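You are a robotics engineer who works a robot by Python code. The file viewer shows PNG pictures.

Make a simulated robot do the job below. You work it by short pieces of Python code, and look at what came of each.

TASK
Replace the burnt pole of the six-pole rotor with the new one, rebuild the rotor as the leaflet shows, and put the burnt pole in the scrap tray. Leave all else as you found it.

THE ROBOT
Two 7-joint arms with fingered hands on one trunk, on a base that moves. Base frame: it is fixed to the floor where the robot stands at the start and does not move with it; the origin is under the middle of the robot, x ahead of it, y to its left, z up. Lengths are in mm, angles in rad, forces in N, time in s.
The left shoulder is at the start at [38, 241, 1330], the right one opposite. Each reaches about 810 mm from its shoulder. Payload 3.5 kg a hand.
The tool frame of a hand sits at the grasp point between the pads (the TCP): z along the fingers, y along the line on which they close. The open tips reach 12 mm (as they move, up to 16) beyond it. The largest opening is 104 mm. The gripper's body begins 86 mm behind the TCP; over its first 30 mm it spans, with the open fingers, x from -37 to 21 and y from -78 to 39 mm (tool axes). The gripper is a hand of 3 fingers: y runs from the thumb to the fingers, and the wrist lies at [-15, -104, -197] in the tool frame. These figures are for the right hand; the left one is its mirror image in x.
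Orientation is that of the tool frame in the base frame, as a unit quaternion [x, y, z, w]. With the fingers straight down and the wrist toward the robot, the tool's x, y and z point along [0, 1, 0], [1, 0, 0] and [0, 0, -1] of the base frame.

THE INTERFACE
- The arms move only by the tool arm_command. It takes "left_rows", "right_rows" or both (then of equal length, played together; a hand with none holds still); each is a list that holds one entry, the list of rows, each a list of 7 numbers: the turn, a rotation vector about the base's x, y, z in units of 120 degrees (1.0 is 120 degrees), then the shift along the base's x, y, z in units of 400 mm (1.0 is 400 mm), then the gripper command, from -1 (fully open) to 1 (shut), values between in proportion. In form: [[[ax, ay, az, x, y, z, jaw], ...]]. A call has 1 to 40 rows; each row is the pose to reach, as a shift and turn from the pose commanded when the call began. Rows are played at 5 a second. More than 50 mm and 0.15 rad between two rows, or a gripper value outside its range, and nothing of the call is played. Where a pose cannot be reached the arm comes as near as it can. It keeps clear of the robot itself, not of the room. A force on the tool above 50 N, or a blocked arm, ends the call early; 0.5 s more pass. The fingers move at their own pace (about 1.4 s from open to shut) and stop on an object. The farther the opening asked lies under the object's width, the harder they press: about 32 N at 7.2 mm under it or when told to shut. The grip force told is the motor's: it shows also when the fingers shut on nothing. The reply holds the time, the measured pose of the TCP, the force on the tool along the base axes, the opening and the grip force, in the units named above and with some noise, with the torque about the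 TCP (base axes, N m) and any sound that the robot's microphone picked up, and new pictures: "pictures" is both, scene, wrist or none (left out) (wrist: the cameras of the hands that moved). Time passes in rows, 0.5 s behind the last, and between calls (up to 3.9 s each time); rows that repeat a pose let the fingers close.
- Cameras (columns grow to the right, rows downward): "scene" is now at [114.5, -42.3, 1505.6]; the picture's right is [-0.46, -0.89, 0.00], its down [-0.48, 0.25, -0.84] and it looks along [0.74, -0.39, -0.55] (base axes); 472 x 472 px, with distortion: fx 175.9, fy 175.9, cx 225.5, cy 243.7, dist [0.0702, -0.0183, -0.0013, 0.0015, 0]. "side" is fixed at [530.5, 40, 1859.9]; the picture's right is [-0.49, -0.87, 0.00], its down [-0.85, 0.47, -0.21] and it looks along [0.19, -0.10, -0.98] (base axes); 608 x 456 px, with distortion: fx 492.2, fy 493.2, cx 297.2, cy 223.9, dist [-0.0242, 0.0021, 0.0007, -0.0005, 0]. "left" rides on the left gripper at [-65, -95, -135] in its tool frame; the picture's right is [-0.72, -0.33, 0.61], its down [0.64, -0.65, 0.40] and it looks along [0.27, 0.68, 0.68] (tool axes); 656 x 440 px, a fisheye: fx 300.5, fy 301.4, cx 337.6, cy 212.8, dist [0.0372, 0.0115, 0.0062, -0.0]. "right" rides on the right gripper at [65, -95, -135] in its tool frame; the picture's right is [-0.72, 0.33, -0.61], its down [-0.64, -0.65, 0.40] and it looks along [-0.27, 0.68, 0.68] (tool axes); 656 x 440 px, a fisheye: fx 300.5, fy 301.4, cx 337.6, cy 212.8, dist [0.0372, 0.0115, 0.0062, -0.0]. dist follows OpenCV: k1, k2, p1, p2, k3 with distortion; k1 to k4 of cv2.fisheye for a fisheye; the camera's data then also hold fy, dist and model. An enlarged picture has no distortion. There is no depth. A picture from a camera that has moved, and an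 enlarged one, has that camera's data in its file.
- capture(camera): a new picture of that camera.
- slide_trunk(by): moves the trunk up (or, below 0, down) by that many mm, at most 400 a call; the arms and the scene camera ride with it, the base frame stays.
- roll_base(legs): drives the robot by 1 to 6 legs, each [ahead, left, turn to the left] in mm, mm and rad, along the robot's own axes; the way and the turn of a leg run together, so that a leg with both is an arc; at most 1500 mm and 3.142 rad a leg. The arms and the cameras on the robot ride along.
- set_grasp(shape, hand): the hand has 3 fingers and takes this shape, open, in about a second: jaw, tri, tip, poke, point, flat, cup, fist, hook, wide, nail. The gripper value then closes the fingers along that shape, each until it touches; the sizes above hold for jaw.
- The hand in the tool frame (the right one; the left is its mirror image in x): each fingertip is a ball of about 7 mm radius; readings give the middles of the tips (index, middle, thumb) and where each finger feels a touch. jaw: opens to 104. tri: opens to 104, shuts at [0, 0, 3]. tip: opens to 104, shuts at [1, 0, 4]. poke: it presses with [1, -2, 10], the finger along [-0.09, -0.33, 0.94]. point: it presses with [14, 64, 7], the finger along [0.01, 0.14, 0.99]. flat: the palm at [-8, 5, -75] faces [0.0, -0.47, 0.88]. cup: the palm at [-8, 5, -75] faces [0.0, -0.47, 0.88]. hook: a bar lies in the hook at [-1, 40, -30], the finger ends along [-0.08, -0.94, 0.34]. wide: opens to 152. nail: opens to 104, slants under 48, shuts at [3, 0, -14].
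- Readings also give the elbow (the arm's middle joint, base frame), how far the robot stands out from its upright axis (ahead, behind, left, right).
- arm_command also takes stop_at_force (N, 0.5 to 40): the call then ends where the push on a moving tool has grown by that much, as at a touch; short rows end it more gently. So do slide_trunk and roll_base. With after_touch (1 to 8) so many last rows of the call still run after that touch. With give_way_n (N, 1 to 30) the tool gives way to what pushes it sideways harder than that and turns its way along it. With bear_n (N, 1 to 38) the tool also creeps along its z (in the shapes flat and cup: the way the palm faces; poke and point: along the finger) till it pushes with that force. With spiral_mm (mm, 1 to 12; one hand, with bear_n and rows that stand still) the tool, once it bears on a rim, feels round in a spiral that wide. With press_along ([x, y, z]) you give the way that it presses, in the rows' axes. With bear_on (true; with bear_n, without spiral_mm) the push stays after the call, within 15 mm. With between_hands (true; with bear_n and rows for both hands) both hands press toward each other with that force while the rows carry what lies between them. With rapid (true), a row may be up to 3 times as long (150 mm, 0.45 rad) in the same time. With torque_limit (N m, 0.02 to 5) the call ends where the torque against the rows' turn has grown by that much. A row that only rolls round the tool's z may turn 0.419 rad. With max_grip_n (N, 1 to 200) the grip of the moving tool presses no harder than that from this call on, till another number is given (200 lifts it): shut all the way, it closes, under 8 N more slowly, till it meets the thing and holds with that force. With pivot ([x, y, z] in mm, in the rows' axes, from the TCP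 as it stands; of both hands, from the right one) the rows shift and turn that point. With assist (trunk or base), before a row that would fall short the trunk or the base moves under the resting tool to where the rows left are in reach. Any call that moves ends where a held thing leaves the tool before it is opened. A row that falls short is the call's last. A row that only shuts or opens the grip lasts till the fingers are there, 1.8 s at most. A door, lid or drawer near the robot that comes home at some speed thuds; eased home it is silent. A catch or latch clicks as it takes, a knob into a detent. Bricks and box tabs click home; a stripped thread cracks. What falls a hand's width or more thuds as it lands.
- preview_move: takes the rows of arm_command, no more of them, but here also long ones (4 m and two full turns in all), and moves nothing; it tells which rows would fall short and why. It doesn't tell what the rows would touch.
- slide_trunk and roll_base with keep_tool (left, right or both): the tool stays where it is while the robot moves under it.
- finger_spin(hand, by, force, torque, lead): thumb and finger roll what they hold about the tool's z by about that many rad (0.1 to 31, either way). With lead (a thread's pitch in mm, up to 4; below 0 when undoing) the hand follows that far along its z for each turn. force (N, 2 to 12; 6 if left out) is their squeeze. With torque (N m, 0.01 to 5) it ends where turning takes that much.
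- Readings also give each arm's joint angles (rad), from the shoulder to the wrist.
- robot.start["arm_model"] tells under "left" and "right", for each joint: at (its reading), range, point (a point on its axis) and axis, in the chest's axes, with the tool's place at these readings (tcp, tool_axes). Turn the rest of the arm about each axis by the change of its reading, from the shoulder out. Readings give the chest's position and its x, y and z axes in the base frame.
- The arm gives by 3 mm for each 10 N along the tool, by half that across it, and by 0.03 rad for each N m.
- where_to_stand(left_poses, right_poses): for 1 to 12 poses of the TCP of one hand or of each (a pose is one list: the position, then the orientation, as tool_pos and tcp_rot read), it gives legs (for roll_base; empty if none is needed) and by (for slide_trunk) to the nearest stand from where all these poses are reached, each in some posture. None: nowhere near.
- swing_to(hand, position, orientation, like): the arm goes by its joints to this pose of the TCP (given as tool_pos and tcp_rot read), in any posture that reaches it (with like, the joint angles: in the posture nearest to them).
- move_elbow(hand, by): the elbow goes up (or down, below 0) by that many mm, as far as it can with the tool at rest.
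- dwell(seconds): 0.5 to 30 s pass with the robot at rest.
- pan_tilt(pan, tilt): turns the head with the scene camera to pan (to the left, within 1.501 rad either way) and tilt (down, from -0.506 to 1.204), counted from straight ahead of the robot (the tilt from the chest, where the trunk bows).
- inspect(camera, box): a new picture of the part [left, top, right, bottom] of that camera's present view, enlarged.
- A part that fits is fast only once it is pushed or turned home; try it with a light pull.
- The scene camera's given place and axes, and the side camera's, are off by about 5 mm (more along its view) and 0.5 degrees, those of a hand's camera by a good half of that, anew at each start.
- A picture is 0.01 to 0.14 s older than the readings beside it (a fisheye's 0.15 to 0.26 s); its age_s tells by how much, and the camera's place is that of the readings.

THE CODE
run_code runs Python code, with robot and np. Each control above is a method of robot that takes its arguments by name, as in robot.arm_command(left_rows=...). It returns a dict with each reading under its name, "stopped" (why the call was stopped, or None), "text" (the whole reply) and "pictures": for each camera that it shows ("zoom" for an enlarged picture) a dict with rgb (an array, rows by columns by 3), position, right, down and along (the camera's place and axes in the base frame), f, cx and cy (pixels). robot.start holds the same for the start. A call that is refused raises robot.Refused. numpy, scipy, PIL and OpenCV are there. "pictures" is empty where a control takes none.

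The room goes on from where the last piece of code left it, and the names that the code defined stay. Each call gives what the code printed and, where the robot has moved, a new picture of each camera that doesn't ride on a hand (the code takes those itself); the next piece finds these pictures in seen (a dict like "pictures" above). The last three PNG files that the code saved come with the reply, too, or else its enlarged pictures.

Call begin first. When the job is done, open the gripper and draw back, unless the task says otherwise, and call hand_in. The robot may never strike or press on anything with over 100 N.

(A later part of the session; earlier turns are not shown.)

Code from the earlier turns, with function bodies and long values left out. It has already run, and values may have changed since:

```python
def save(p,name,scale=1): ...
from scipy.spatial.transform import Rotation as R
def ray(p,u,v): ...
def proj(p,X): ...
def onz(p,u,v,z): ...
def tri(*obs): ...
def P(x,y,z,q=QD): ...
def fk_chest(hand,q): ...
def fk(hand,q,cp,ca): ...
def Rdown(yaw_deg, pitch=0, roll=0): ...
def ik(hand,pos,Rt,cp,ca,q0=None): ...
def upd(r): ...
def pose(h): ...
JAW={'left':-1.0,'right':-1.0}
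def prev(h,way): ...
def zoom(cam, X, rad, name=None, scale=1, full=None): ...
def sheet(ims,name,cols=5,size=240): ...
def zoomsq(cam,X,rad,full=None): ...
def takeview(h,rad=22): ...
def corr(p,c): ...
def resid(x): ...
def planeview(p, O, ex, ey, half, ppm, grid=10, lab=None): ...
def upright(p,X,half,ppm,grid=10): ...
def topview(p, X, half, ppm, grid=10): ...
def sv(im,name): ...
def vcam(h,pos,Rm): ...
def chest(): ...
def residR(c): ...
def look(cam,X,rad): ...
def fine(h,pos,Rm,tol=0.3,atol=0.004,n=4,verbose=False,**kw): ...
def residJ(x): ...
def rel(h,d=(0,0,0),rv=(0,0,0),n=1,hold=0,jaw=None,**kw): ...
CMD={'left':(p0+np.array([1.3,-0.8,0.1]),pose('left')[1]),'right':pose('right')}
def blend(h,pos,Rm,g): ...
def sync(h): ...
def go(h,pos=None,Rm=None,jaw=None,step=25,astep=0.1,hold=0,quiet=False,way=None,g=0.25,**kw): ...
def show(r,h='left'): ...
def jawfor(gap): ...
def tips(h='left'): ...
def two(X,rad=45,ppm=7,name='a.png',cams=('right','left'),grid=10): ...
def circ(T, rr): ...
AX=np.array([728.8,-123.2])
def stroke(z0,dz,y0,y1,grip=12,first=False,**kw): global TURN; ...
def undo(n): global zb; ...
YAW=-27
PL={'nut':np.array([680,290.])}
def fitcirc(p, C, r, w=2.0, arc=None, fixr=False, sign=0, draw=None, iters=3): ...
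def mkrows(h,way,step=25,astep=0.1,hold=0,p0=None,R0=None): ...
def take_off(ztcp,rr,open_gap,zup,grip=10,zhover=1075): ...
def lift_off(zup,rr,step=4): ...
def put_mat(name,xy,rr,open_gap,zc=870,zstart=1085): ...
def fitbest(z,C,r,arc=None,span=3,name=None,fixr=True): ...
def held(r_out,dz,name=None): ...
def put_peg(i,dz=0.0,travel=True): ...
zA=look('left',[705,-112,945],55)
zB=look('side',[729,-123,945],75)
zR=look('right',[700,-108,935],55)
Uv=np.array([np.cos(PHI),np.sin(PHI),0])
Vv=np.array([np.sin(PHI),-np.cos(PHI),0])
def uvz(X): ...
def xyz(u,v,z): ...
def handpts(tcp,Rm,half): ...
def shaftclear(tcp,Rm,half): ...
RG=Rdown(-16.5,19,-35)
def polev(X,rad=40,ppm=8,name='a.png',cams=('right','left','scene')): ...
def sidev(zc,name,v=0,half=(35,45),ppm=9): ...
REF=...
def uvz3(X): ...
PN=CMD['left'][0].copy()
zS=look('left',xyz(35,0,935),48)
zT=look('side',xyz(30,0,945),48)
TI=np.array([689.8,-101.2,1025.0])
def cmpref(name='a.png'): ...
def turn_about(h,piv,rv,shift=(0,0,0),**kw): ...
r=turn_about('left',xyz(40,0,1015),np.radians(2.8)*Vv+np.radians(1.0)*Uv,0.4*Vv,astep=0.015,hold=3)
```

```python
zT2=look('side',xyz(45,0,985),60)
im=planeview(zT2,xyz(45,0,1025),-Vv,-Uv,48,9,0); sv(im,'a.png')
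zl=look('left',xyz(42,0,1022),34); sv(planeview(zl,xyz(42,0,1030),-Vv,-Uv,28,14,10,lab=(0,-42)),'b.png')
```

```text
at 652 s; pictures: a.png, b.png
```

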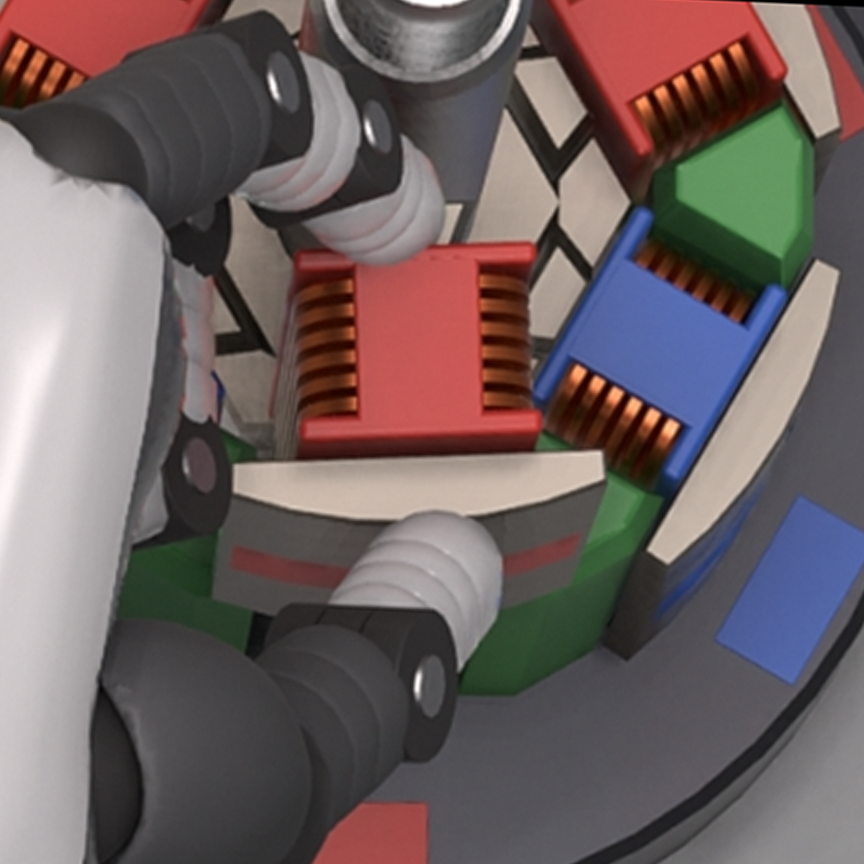

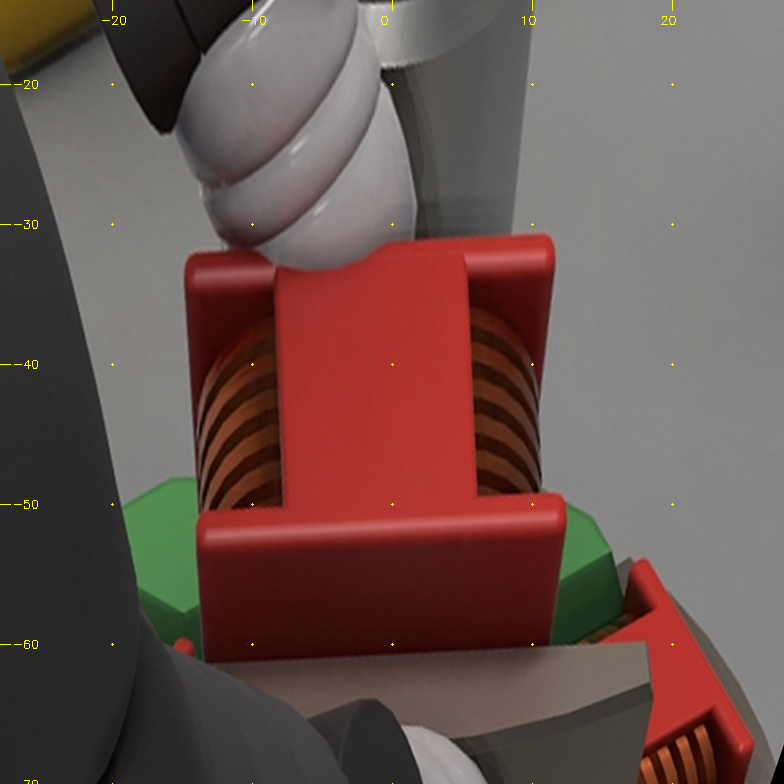

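```python
r=turn_about('left',xyz(40,0,1015),[0,0,np.radians(-2.3)],-0.3*Vv,astep=0.015,hold=2)
PI=CMD['left'][0].copy()
r=go('left',[PI[0],PI[1],1008],step=1.5,hold=2,stop_at_force=2.5,g=0.1)
im2=sidev(975,'a.png'); sv(im2,'b.png')
polev(xyz(42,0,955),rad=36,ppm=7.5)
```

```text
t=652.9 left pos=[ 690.9 -100.8 1025.2] yaw=-18.4 z=[0.031, -0.623] F=[-0.78, -0.61, -3.63] M=[0.0, -0.03, 0.01] gap=23.0 grip=16.6 stop=None
   | left_touch: [[1.6, 16.0, 4.7], -, [1.0, -16.2, 4.1]]
t=655.9 left pos=[ 691.7 -100.7 1007.5] yaw=-18.4 z=[0.031, -0.623] F=[-0.4, -0.11, -3.78] M=[0.05, -0.01, 0.01] gap=23.0 grip=15.7 stop=None
   | left_touch: [[1.9, 16.1, 5.5], -, [0.9, -16.5, 4.5]]
at 656 s; pictures: scene, side, b.png, a.png
```

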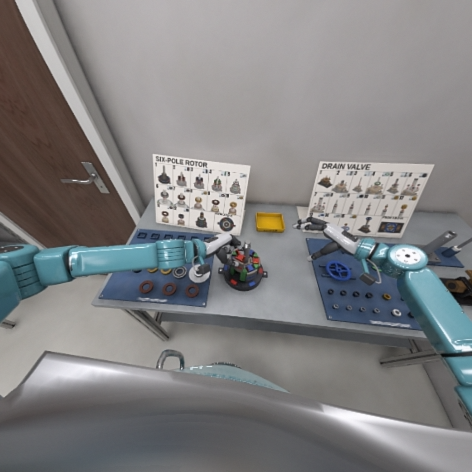

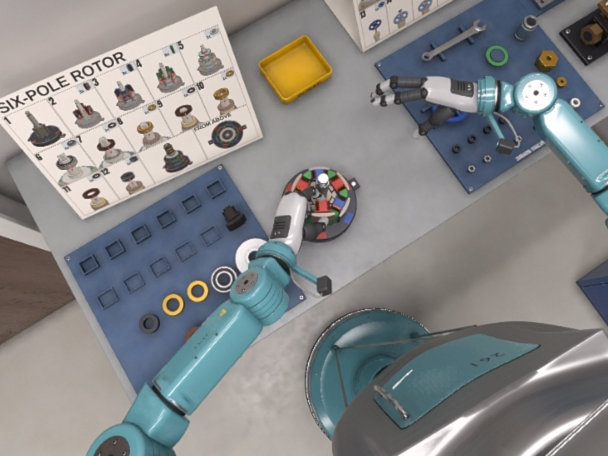

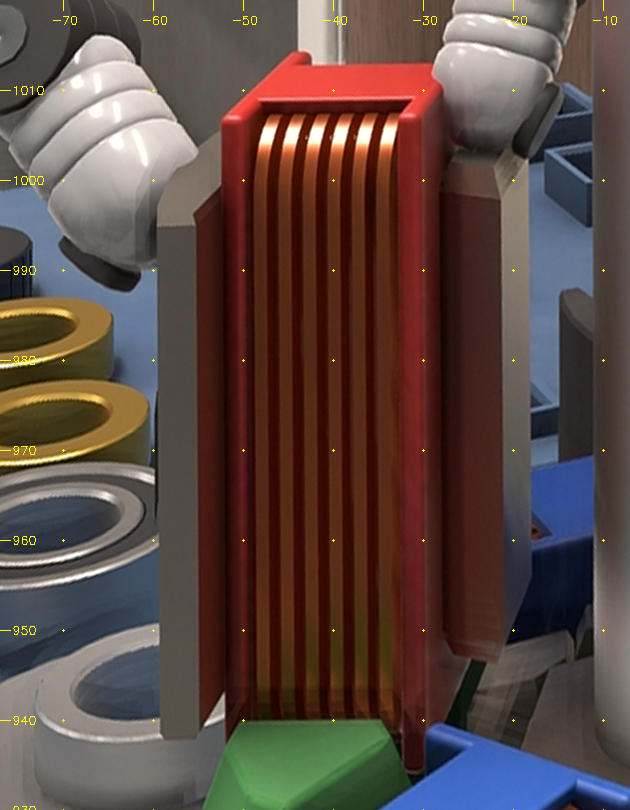

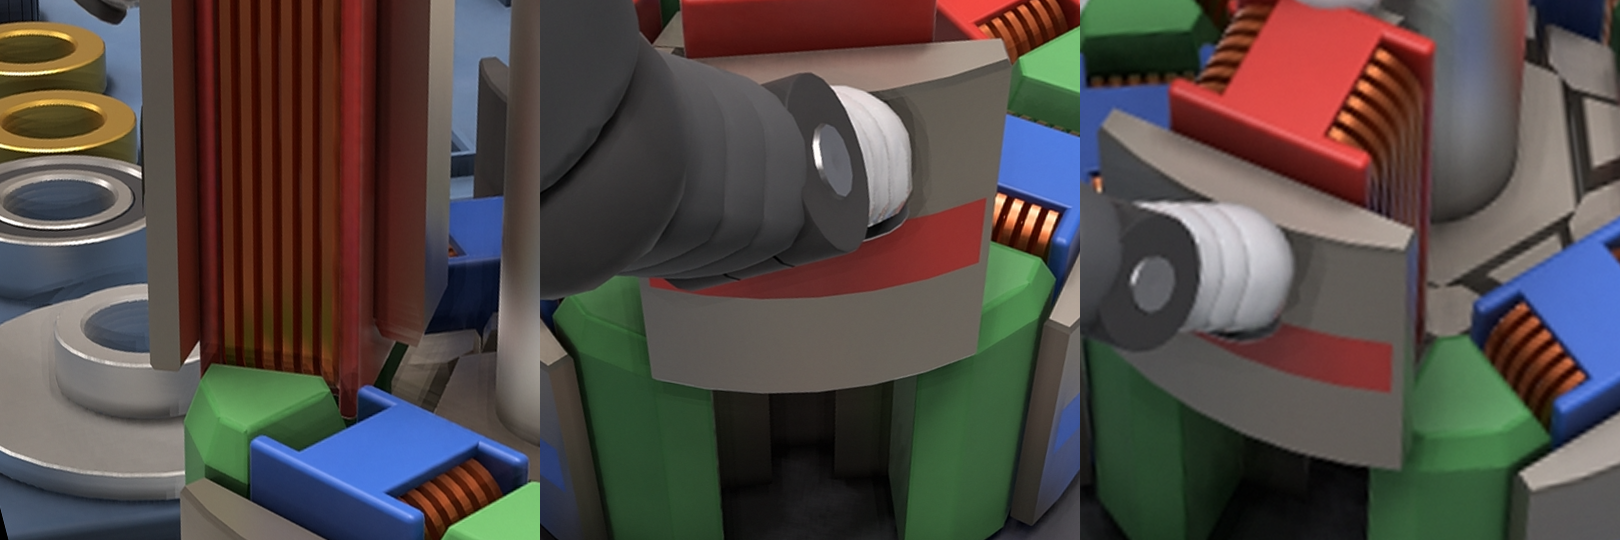

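```python
r=go('left',[PI[0],PI[1],985],step=1.2,hold=2,stop_at_force=3,g=0)
im2=sidev(965,'a.png'); sv(im2,'b.png')
polev(xyz(42,0,950),rad=36,ppm=7.5)
```

```text
t=660.5 left pos=[ 690.8 -100.4  985.2] yaw=-18.4 z=[0.031, -0.623] F=[-0.45, -0.18, -4.05] M=[0.02, 0.03, 0.04] gap=22.9 grip=15.8 stop=None
   | left_touch: [[2.7, 15.8, 4.7], -, [1.0, -15.7, 4.3]]
at 661 s; pictures: scene, side, b.png, a.png
```

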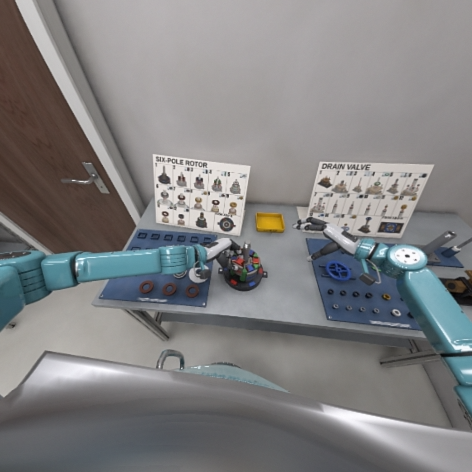

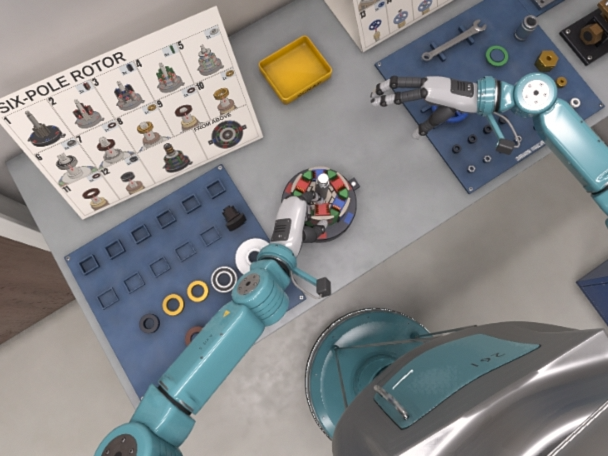

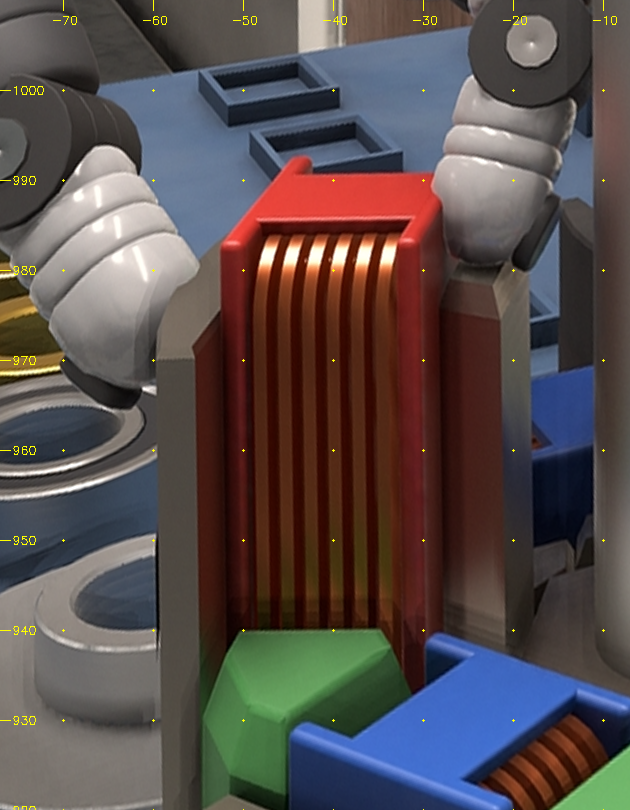

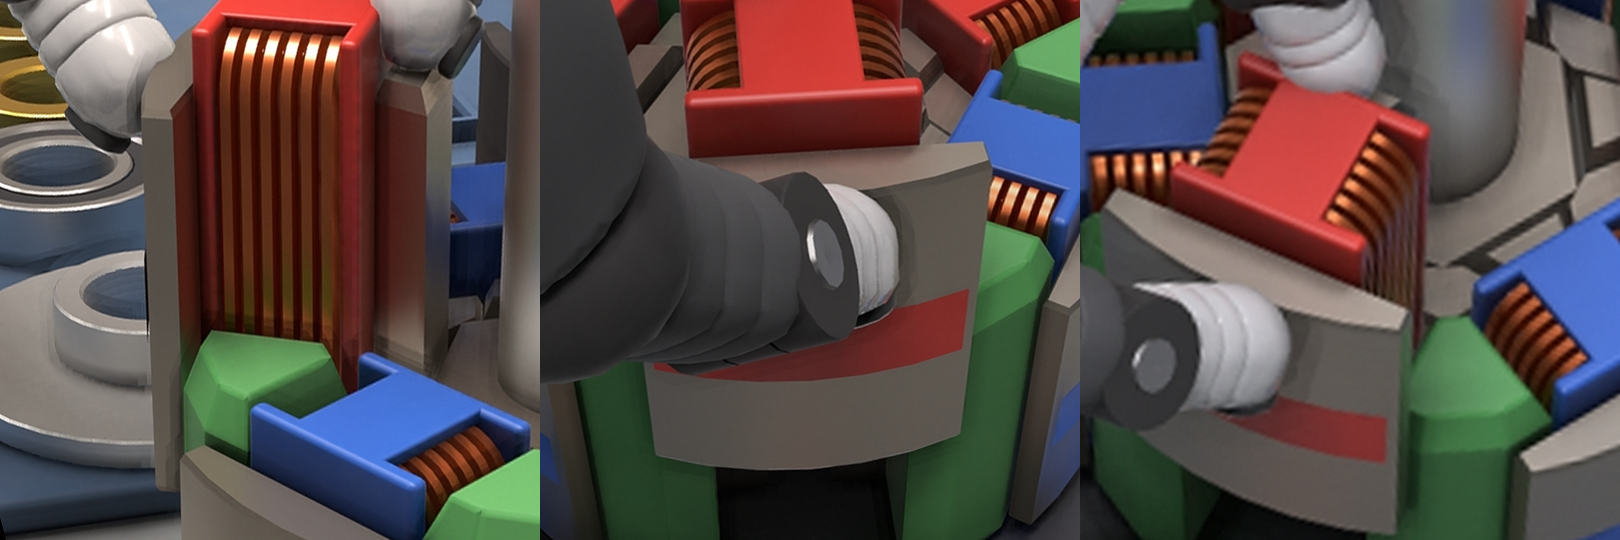

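```python
r=go('left',[PI[0],PI[1],953],step=2,hold=1,stop_at_force=3,g=0)
if not r['stopped']:
    r=go('left',[PI[0],PI[1],941],step=1,stop_at_force=5,g=0)
r=go('left',hold=3,g=0)
print([uvz(t) for t in tips()])
polev(xyz(42,0,942),rad=36,ppm=7.5)
```

```text
t=664.3 left pos=[ 689.6 -101.   952.3] yaw=-18.5 z=[0.028, -0.626] F=[-0.3, -1.0, -2.7] M=[-0.02, 0.01, -0.02] gap=22.9 grip=16.1 stop=None
   | left_touch: [[0.8, 16.0, 5.9], -, [0.8, -15.6, 3.6]]
t=667.0 left pos=[ 691.7 -100.6  945.7] yaw=-18.4 z=[0.029, -0.623] F=[0.4, 0.8, -1.1] M=[0.03, 0.06, 0.0] gap=22.8 grip=16.0 stop=stopped in row 11 (left hand): the force on the tool changed by as much as was asked; the commanded pose now lies on the row's line, as far along as the tool got
   | left_touch: [[-1.6, 15.7, 4.4], -, [-1.2, -15.6, 4.0]]
   | stopped in row 11 (left hand): the force on the tool changed by as much as was asked; the commanded pose now lies on the row's line, as far along as the tool got
t=667.8 left pos=[ 691.2 -100.5  945.9] yaw=-18.3 z=[0.03, -0.624] F=[1.06, 1.06, -2.49] M=[0.02, 0.0, 0.02] gap=22.8 grip=16.5 stop=None
   | left_touch: [[-1.0, 16.3, 3.8], -, [0.2, -15.6, 4.3]]
[array([ 23.98,   1.87, 948.39]), array([ 64.28,  41.66, 986.83]), array([ 62.16,  -1.99, 937.72])]
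at 668 s; pictures: scene, side, a.png
```

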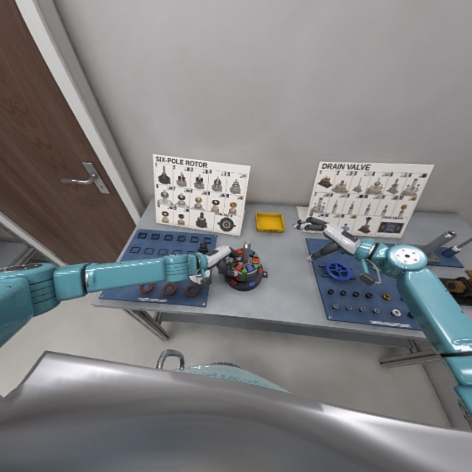

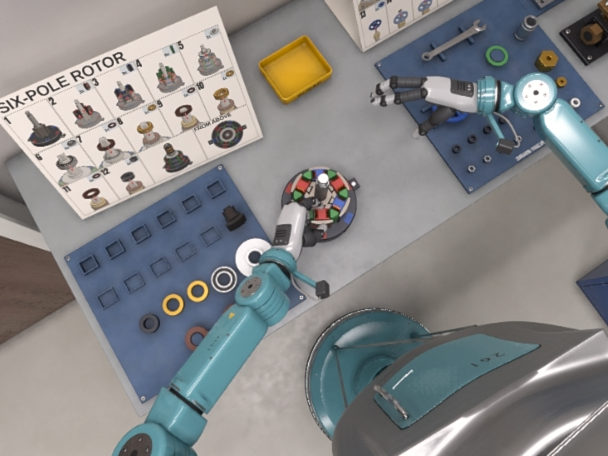

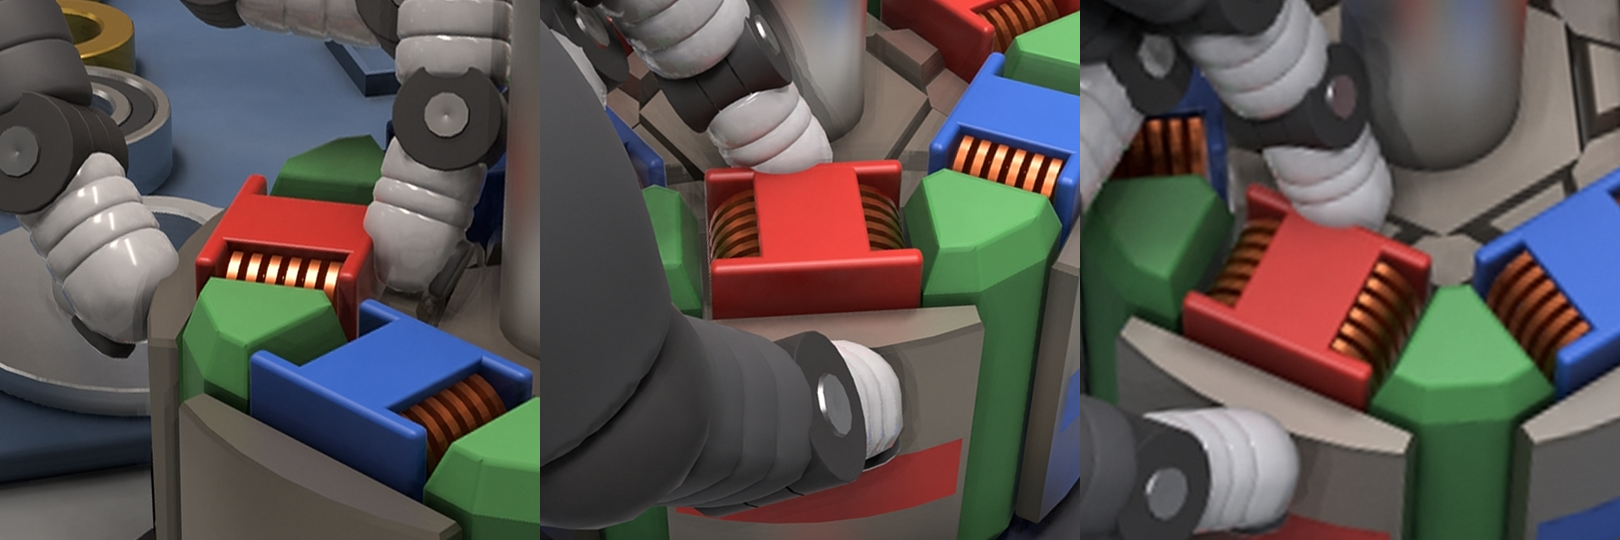

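```python
r=go('left',CMD['left'][0]+[0,0,-2.5],step=1,hold=3,g=0)
r=go('left',CMD['left'][0]+[0,0,1.8]+1.2*Uv+0.8*Vv,jaw=jawfor(33),hold=3,g=0); print([uvz(t) for t in tips()])
P_=CMD['left'][0].copy()
r=go('left',P_+[0,0,14],step=2,hold=1,stop_at_force=4,g=0)
r=go('left',P_+[0,0,50]+25*Uv+15*Vv,step=8,hold=1,stop_at_force=4)
r=go('left',[670,-30,1020],step=15,hold=2)
zF=look('left',xyz(35,0,930),60); save(zF,'a.png',1.5)
zF2=look('side',xyz(0,0,945),80); save(zF2,'b.png',1.5)
zF3=look('right',xyz(30,0,935),50); save(zF3,'c.png',1.5)
```

```text
t=669.1 left pos=[ 690.1 -100.3  945.4] yaw=-18.3 z=[0.031, -0.625] F=[2.2, 1.26, 1.27] M=[-0.03, -0.03, 0.0] gap=22.7 grip=16.2 stop=None
   | left_touch: [[-0.9, 15.9, 4.9], -, [-1.3, -14.8, 4.5]]
t=670.4 left pos=[689.4 -98.2 944.3] yaw=-18.3 z=[0.031, -0.625] F=[0.77, -0.17, 0.74] M=[0.01, -0.01, 0.01] gap=36.5 grip=0.2 stop=None
[array([ 21.68,   4.24, 949.91]), array([ 67.  ,  42.95, 985.16]), array([ 68.53,  -0.48, 935.84])]
t=672.2 left pos=[ 690.  -100.5  959.5] yaw=-18.3 z=[0.031, -0.625] F=[-0.2, -0.2, 0.4] M=[0.0, -0.03, -0.04] gap=34.0 grip=0.0 stop=None
t=674.6 left pos=[674.6 -74.2 995.1] yaw=-18.4 z=[0.029, -0.623] F=[0.3, 0.1, 0.3] M=[0.02, -0.02, 0.05] gap=34.0 grip=0.0 stop=None
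t=675.9 left pos=[ 669.4  -30.8 1018.7] yaw=-18.4 z=[0.029, -0.623] F=[0.25, -0.24, 0.1] M=[0.03, -0.01, 0.0] gap=34.0 grip=0.1 stop=None
at 676 s; pictures: scene, side, a.png, b.png, c.png
```

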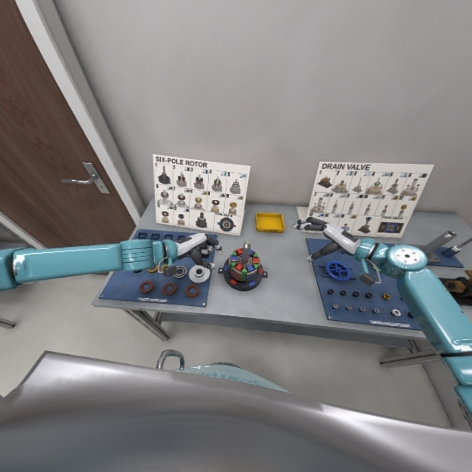

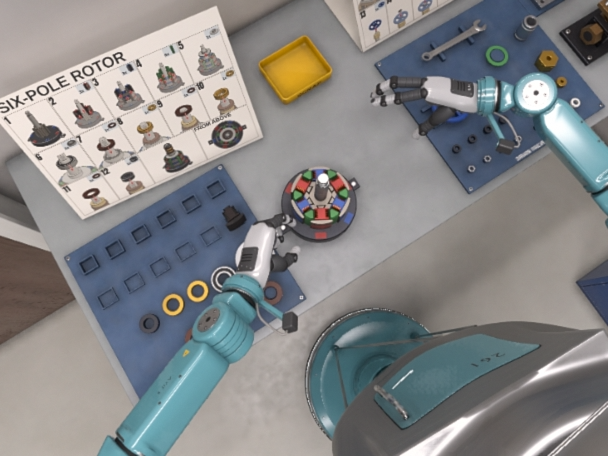

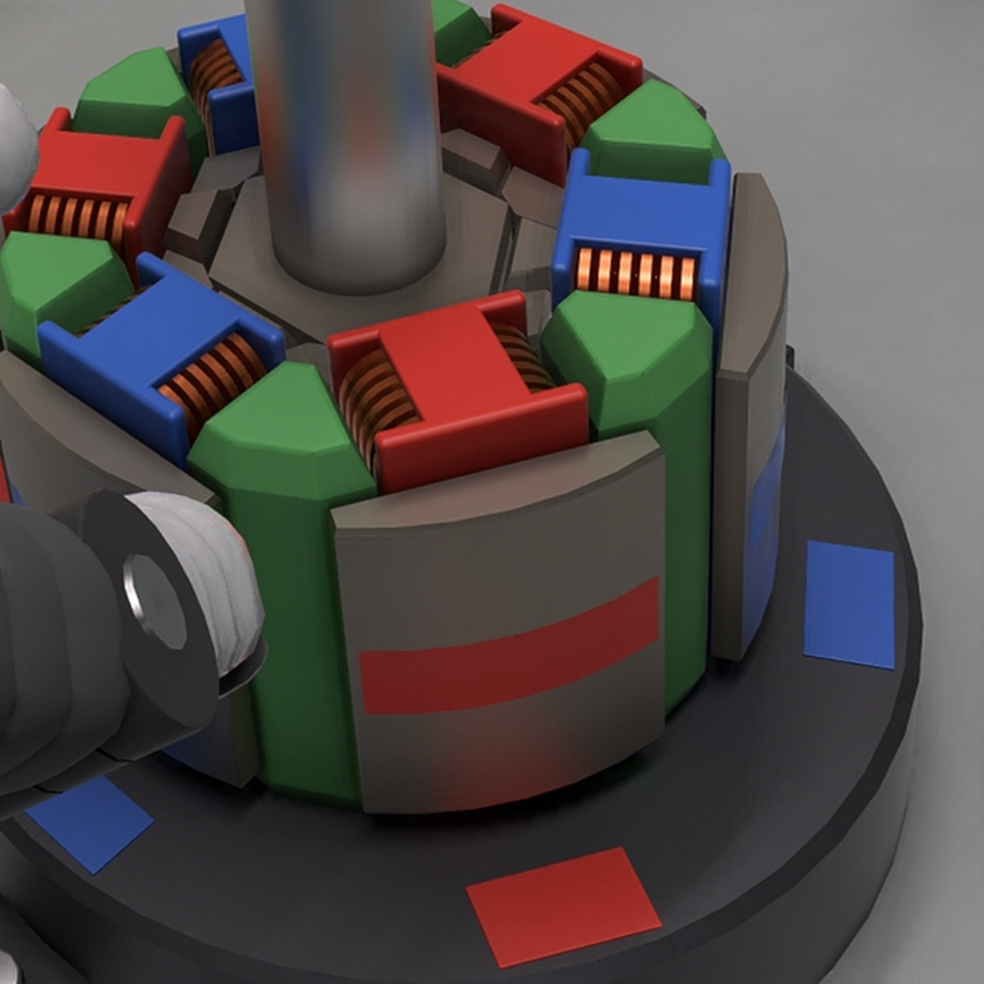

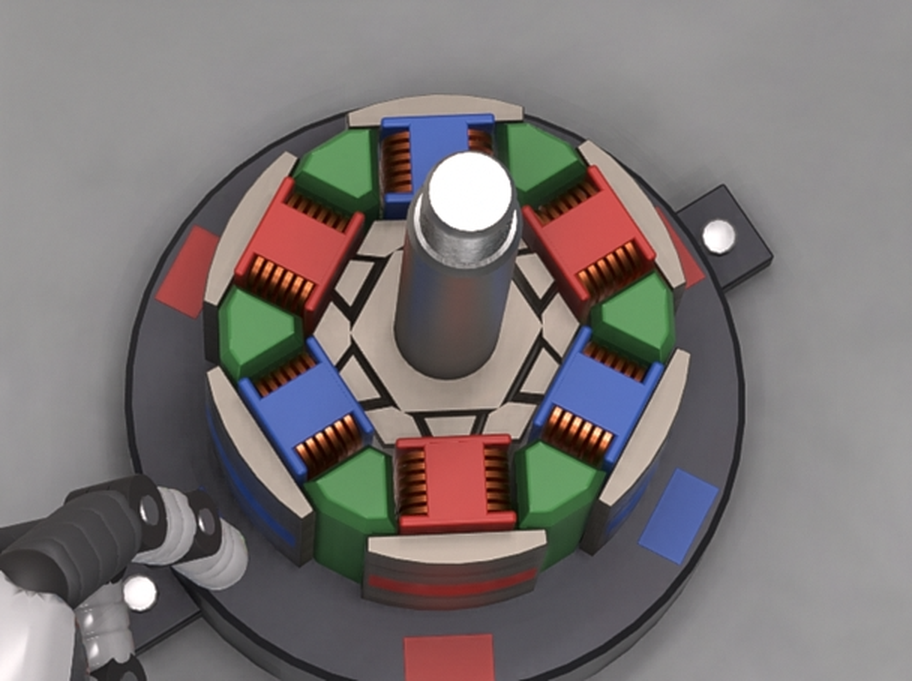

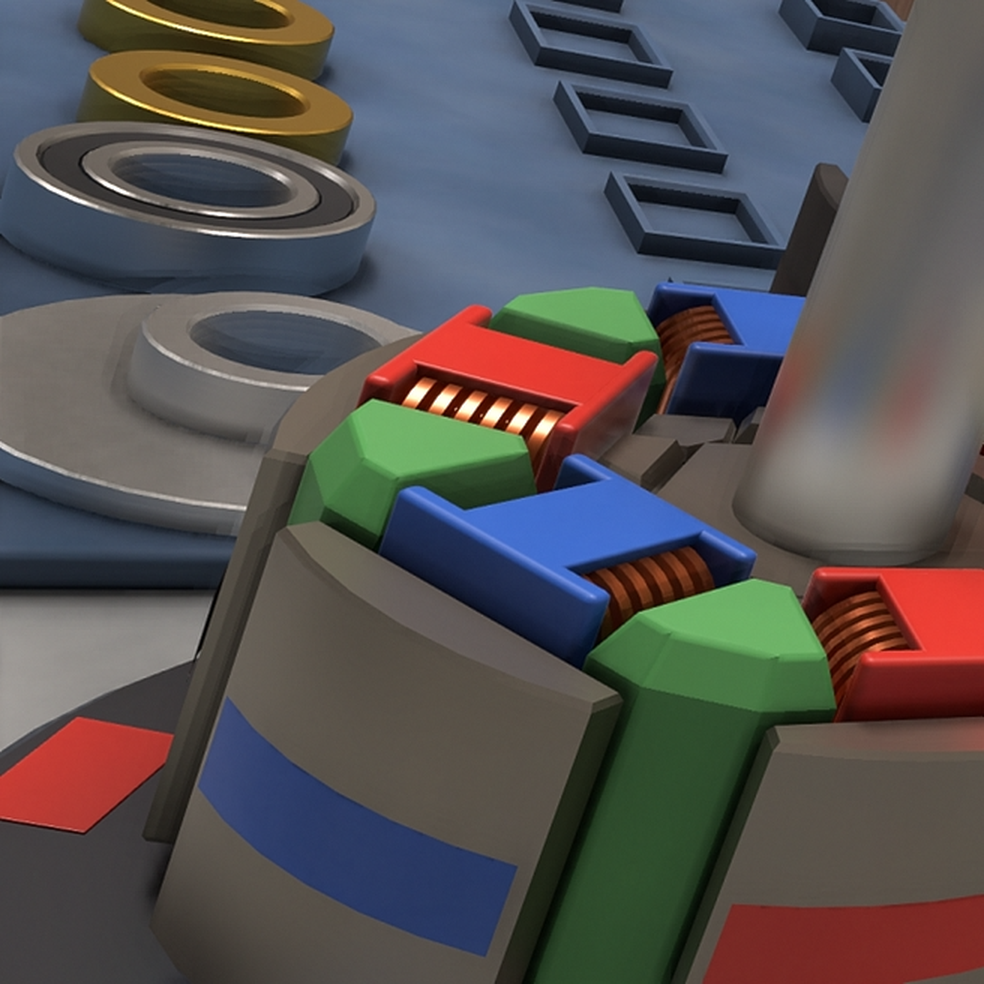

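```python
a=[planeview(z,xyz(42,-13.5,945),-Uv,[0,0,1],(25,18),14,5,lab=(-42,945)) for z in (zR,zF3)]
sv(np.concatenate(a,1),'a.png')
b=[planeview(z,xyz(45,4,945),-Vv,-Uv,(30,26),11,5,lab=(-4,-45)) for z in (zB,zF2)]
sv(np.concatenate(b,1),'b.png')
```

```text
at 676 s; pictures: a.png, b.png
```

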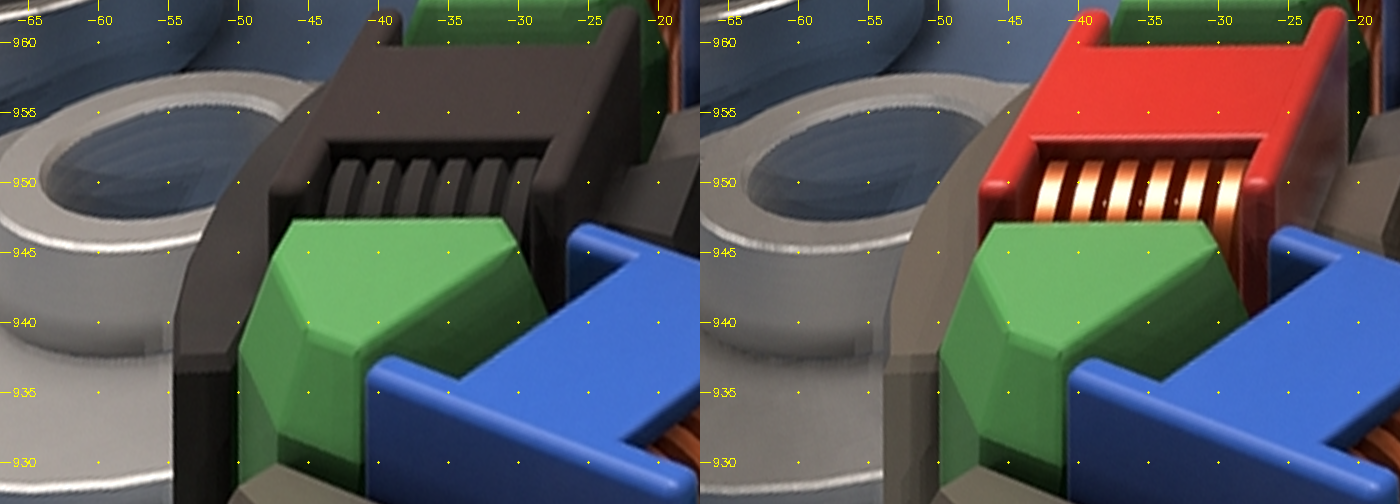

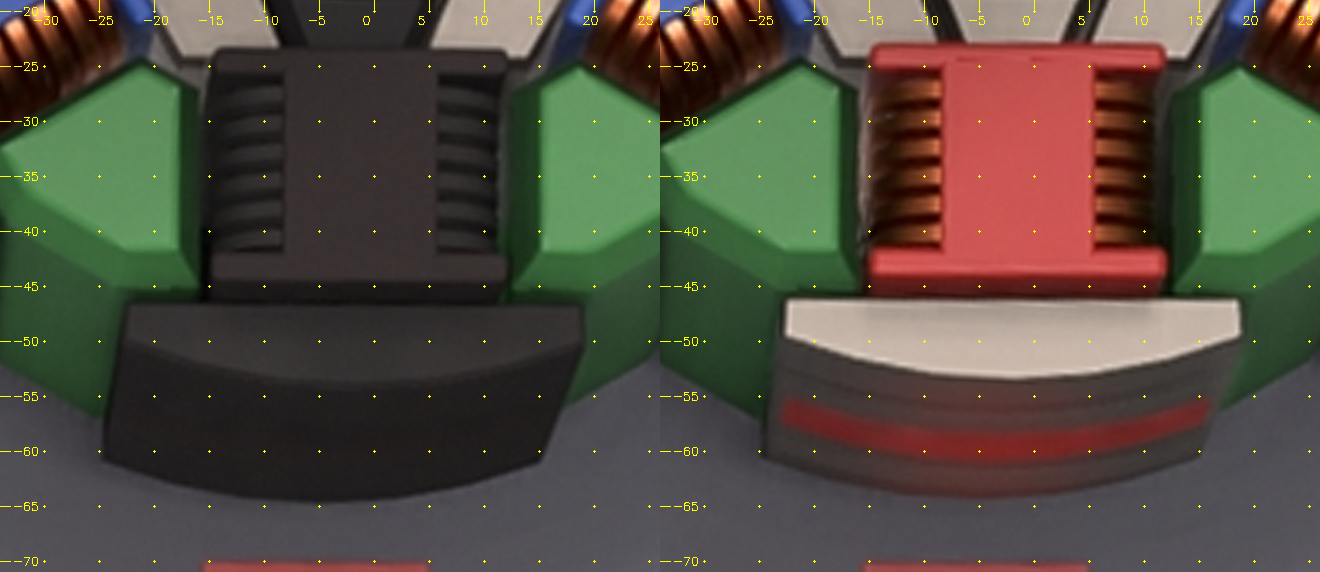

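```python
r=go('left',[690,40,1000],Rdown(-40),step=15,hold=0,quiet=True)
r=upd(robot.set_grasp(shape='tri',hand='left')); JAW['left']=-1
r=go('left',jaw=jawfor(52),quiet=True)
r=go('left',[*PL['plate'],925],step=15,hold=2)
z=look('left',[*PL['plate'],872],50); C,rr,q=fitbest(z,[*PL['plate'],876],18.5,name='a.png'); print(C,rr,q, fitbest(z,[*PL['plate'],864],40.7))
Rm=Rdown(-40); tg=C[:2]+1.0*Rm[:2,1]
r=go('left',[*tg,884],step=8,hold=1,quiet=True)
r=go('left',[*tg,873],step=1,stop_at_force=2,g=0); print(tips()[:,2])
```

```text
t=682.5 left pos=[693.8  43.8 925.3] yaw=-40.2 z=[0.004, 0.002] F=[0.12, 0.04, 0.0] M=[0.0, -0.01, 0.05] gap=51.1 grip=0.1 stop=None
[693.16  45.69 876.  ] 18.59 0.89 (array([693.16,  45.67, 864.  ]), 40.71, 0.88)
t=686.7 left pos=[693.7  45.1 875.8] yaw=-40.2 z=[0.004, 0.002] F=[-0.6, 0.7, 1.1] M=[-0.01, -0.03, -0.01] gap=51.1 grip=0.1 stop=stopped in row 10 (left hand): the force on the tool changed by as much as was asked; the commanded pose now lies on the row's line, as far along as the tool got
   | left_touch: [[-13.1, 35.4, 11.9], -, -]
   | stopped in row 10 (left hand): the force on the tool changed by as much as was asked; the commanded pose now lies on the row's line, as far along as the tool got
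[871.62 870.59 872.65]
at 687 s; pictures: scene, side, a.png
```

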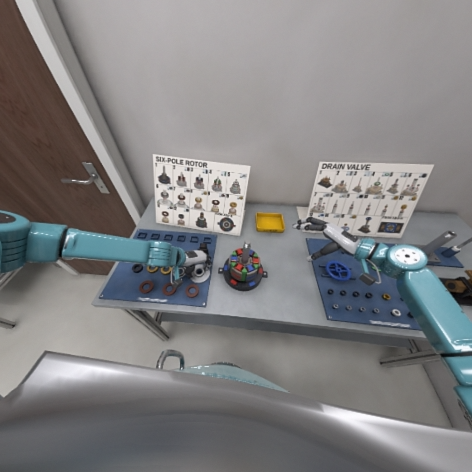

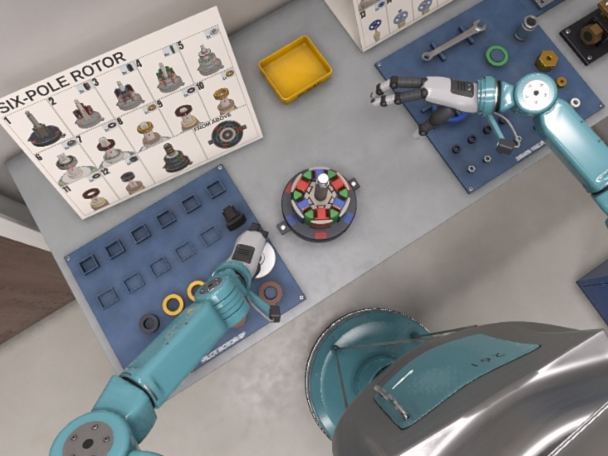

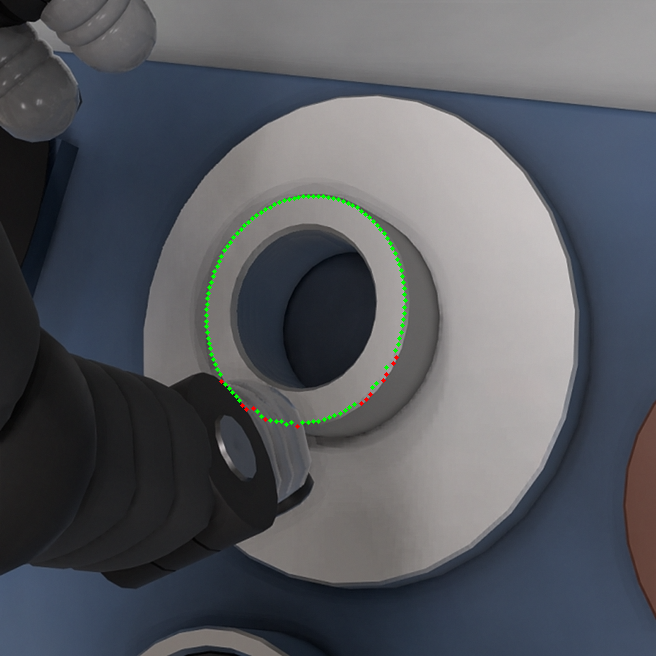

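```python
r=go('left',CMD['left'][0]+[0,0,0.6],g=0,quiet=True)
r=go('left',jaw=1,hold=4,g=0,max_grip_n=10); print(tips()[:,2],circ(tips(),19))
r=go('left',CMD['left'][0]+[0,0,20],step=3,hold=4); print(r['left_fingertips'])
print(held(18.5,-0.5,name='a.png'),held(40.7,-12.5))
z=look('right',pose('left')[0]-[0,0,10],55); sv(upright(z,pose('left')[0]-[0,0,10],48,8),'b.png')
```

```text
t=688.7 left pos=[693.8  45.2 875.7] yaw=-40.2 z=[0.003, 0.003] F=[-0.04, -0.08, 0.67] M=[-0.02, -0.02, -0.01] gap=33.0 grip=7.7 stop=None
   | left_touch: [[-7.6, 16.6, 4.2], [7.4, 16.5, 4.8], [0.1, -19.2, 3.2]]
[871.65 871.43 872.3 ] [693.86  45.5   -2.23]
t=691.0 left pos=[692.4  45.1 897. ] yaw=-40.2 z=[0.004, 0.002] F=[-0.28, 0.2, -1.0] M=[-0.03, -0.01, 0.06] gap=31.1 grip=10.0 stop=None
   | left_touch: [[-7.0, 17.6, 3.8], [6.5, 17.1, 3.4], [-0.2, -19.0, 3.1]]
[[-9.0, 22.6, 3.9], [8.6, 22.1, 4.5], [-0.2, -25.0, 3.5]]
(array([-0.48,  0.26, -0.5 ]), 18.66, 0.74) (array([  0.1 ,   0.21, -12.5 ]), 40.42, 0.72)
at 691 s; pictures: scene, side, a.png, b.png
```

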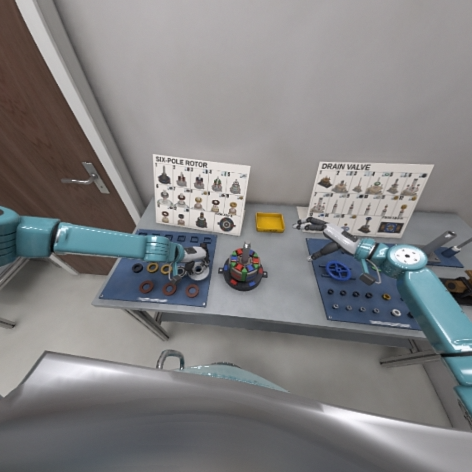

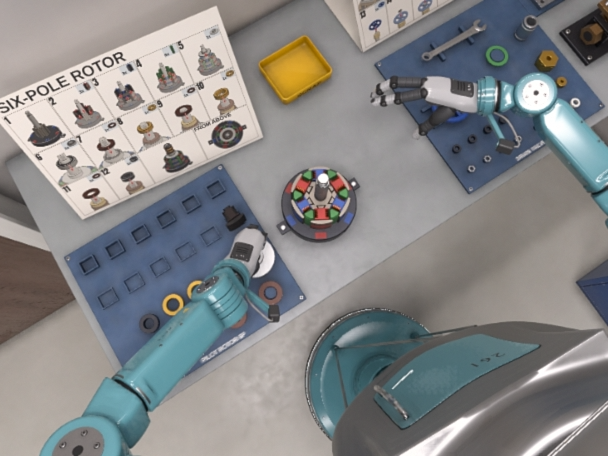

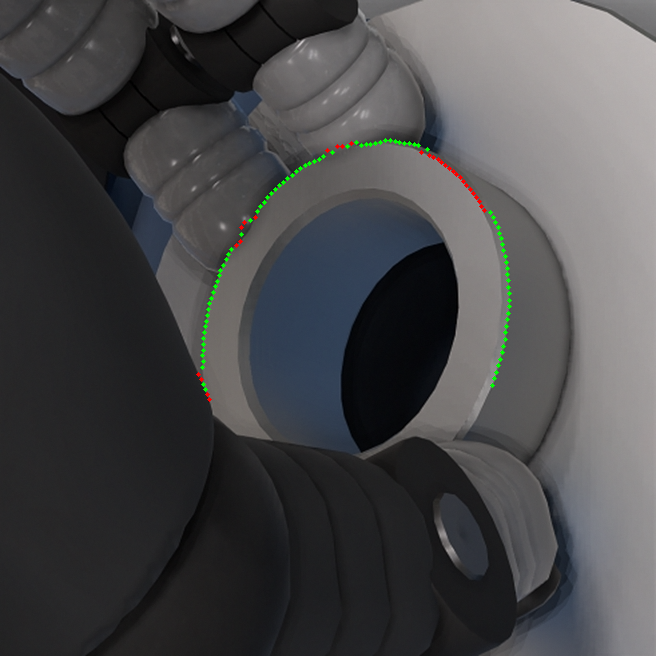

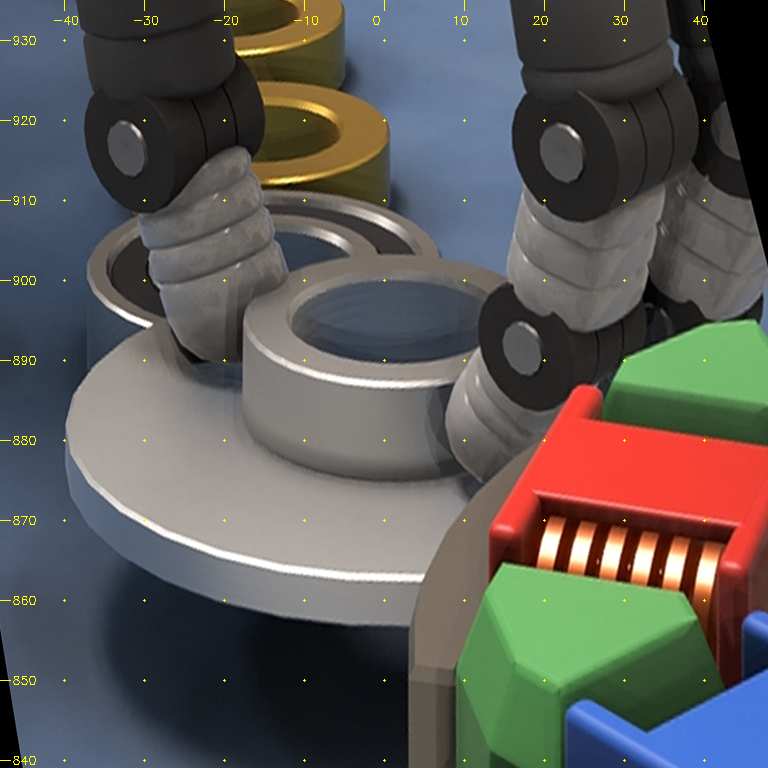

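```python
def to_shaft(zh,off=(0,0)):
    p=CMD['left'][0]
    r=go('left',way=[([p[0],p[1],970],None,None),([690,20,1088],Rdown(YAW),None),([*(AX-off),1088],None,None),([*(AX-off),zh],None,None)],step=18,hold=3)
    two([*AX,1055],rad=45,ppm=7)
    return r
r=to_shaft(1073,np.array([-0.2,0.2]))
```

```text
t=696.1 left pos=[ 730.6 -124.7 1072. ] yaw=-27.1 z=[-0.001, -0.003] F=[0.26, 0.06, -0.93] M=[0.03, -0.06, -0.01] gap=30.2 grip=10.1 stop=None
   | left_touch: [[-6.8, 17.3, 4.6], [8.4, 17.5, 4.2], [0.2, -18.8, 3.4]]
at 696 s; pictures: scene, side, a.png
```

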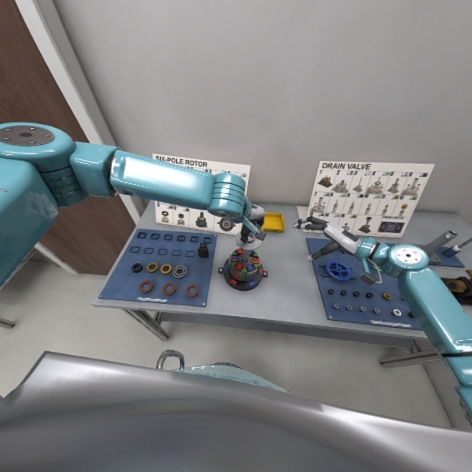

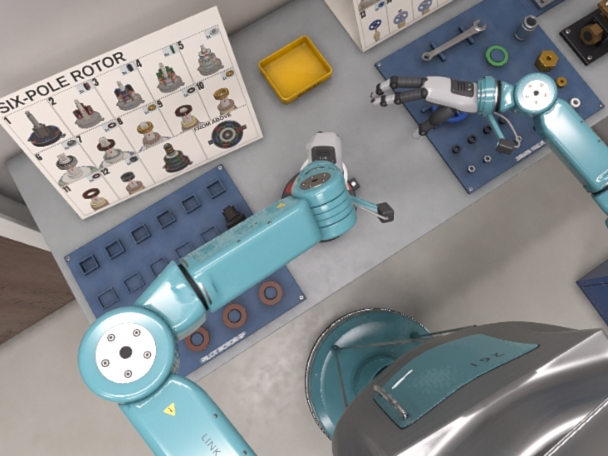

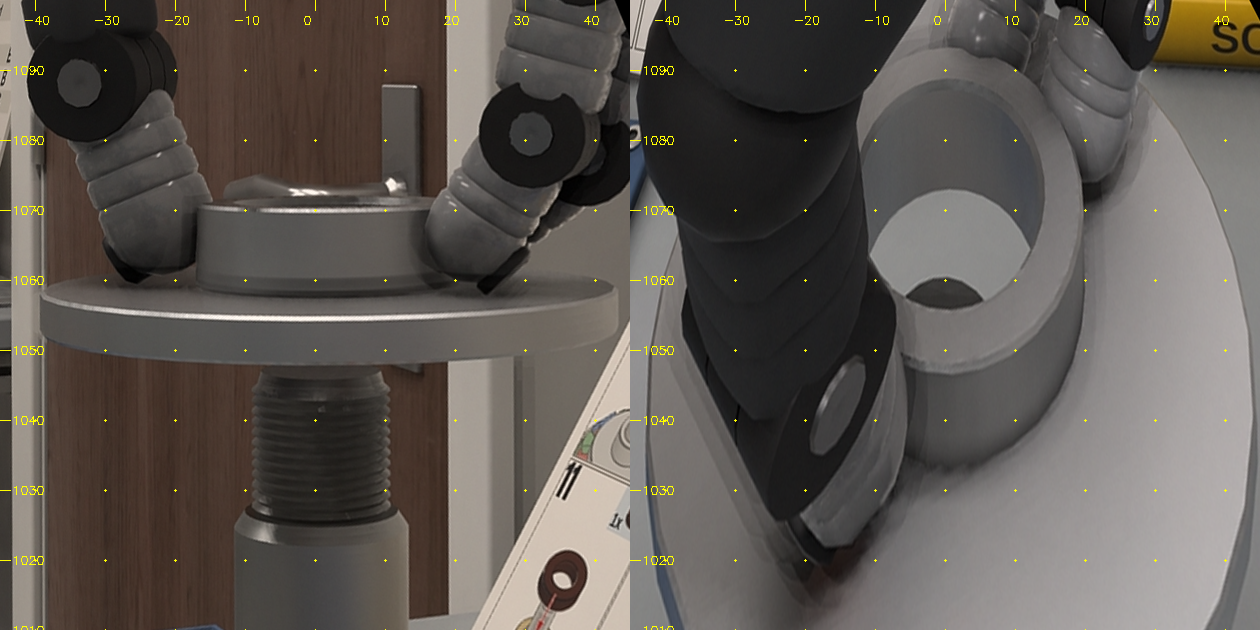

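```python
T0=np.array([728.8,-123.2])
r=go('left',[*T0,1050],step=3,hold=1,stop_at_force=4,g=0.1)
if not r['stopped']: r=go('left',[*T0,1030],step=1.5,hold=1,stop_at_force=5,g=0)
if not r['stopped']: r=go('left',[*T0,980],step=3,hold=2,stop_at_force=5,g=0)
two([*AX,1005],rad=65,ppm=5)
```

```text
t=698.1 left pos=[ 729.  -123.1 1049.7] yaw=-27.1 z=[-0.001, -0.003] F=[0.2, 0.9, -1.2] M=[-0.02, 0.01, 0.02] gap=30.2 grip=10.3 stop=None
   | left_touch: [[-6.9, 17.4, 3.8], [7.1, 16.3, 4.3], [0.5, -19.5, 2.8]]
t=701.3 left pos=[ 728.6 -122.8 1030.7] yaw=-27.1 z=[-0.001, -0.003] F=[0.3, -1.1, -1.7] M=[-0.04, -0.01, 0.0] gap=29.9 grip=9.9 stop=None
   | left_touch: [[-7.0, 17.1, 3.9], [6.5, 17.7, 4.1], [0.6, -18.3, 2.9]]
t=705.3 left pos=[ 727.7 -122.7  980.2] yaw=-27.1 z=[-0.001, -0.003] F=[1.37, -0.48, -0.73] M=[0.0, -0.02, -0.02] gap=30.3 grip=10.5 stop=None
   | left_touch: [[-7.4, 16.4, 3.9], [6.5, 17.9, 3.6], [0.2, -18.9, 3.3]]
at 705 s; pictures: scene, side, a.png
```

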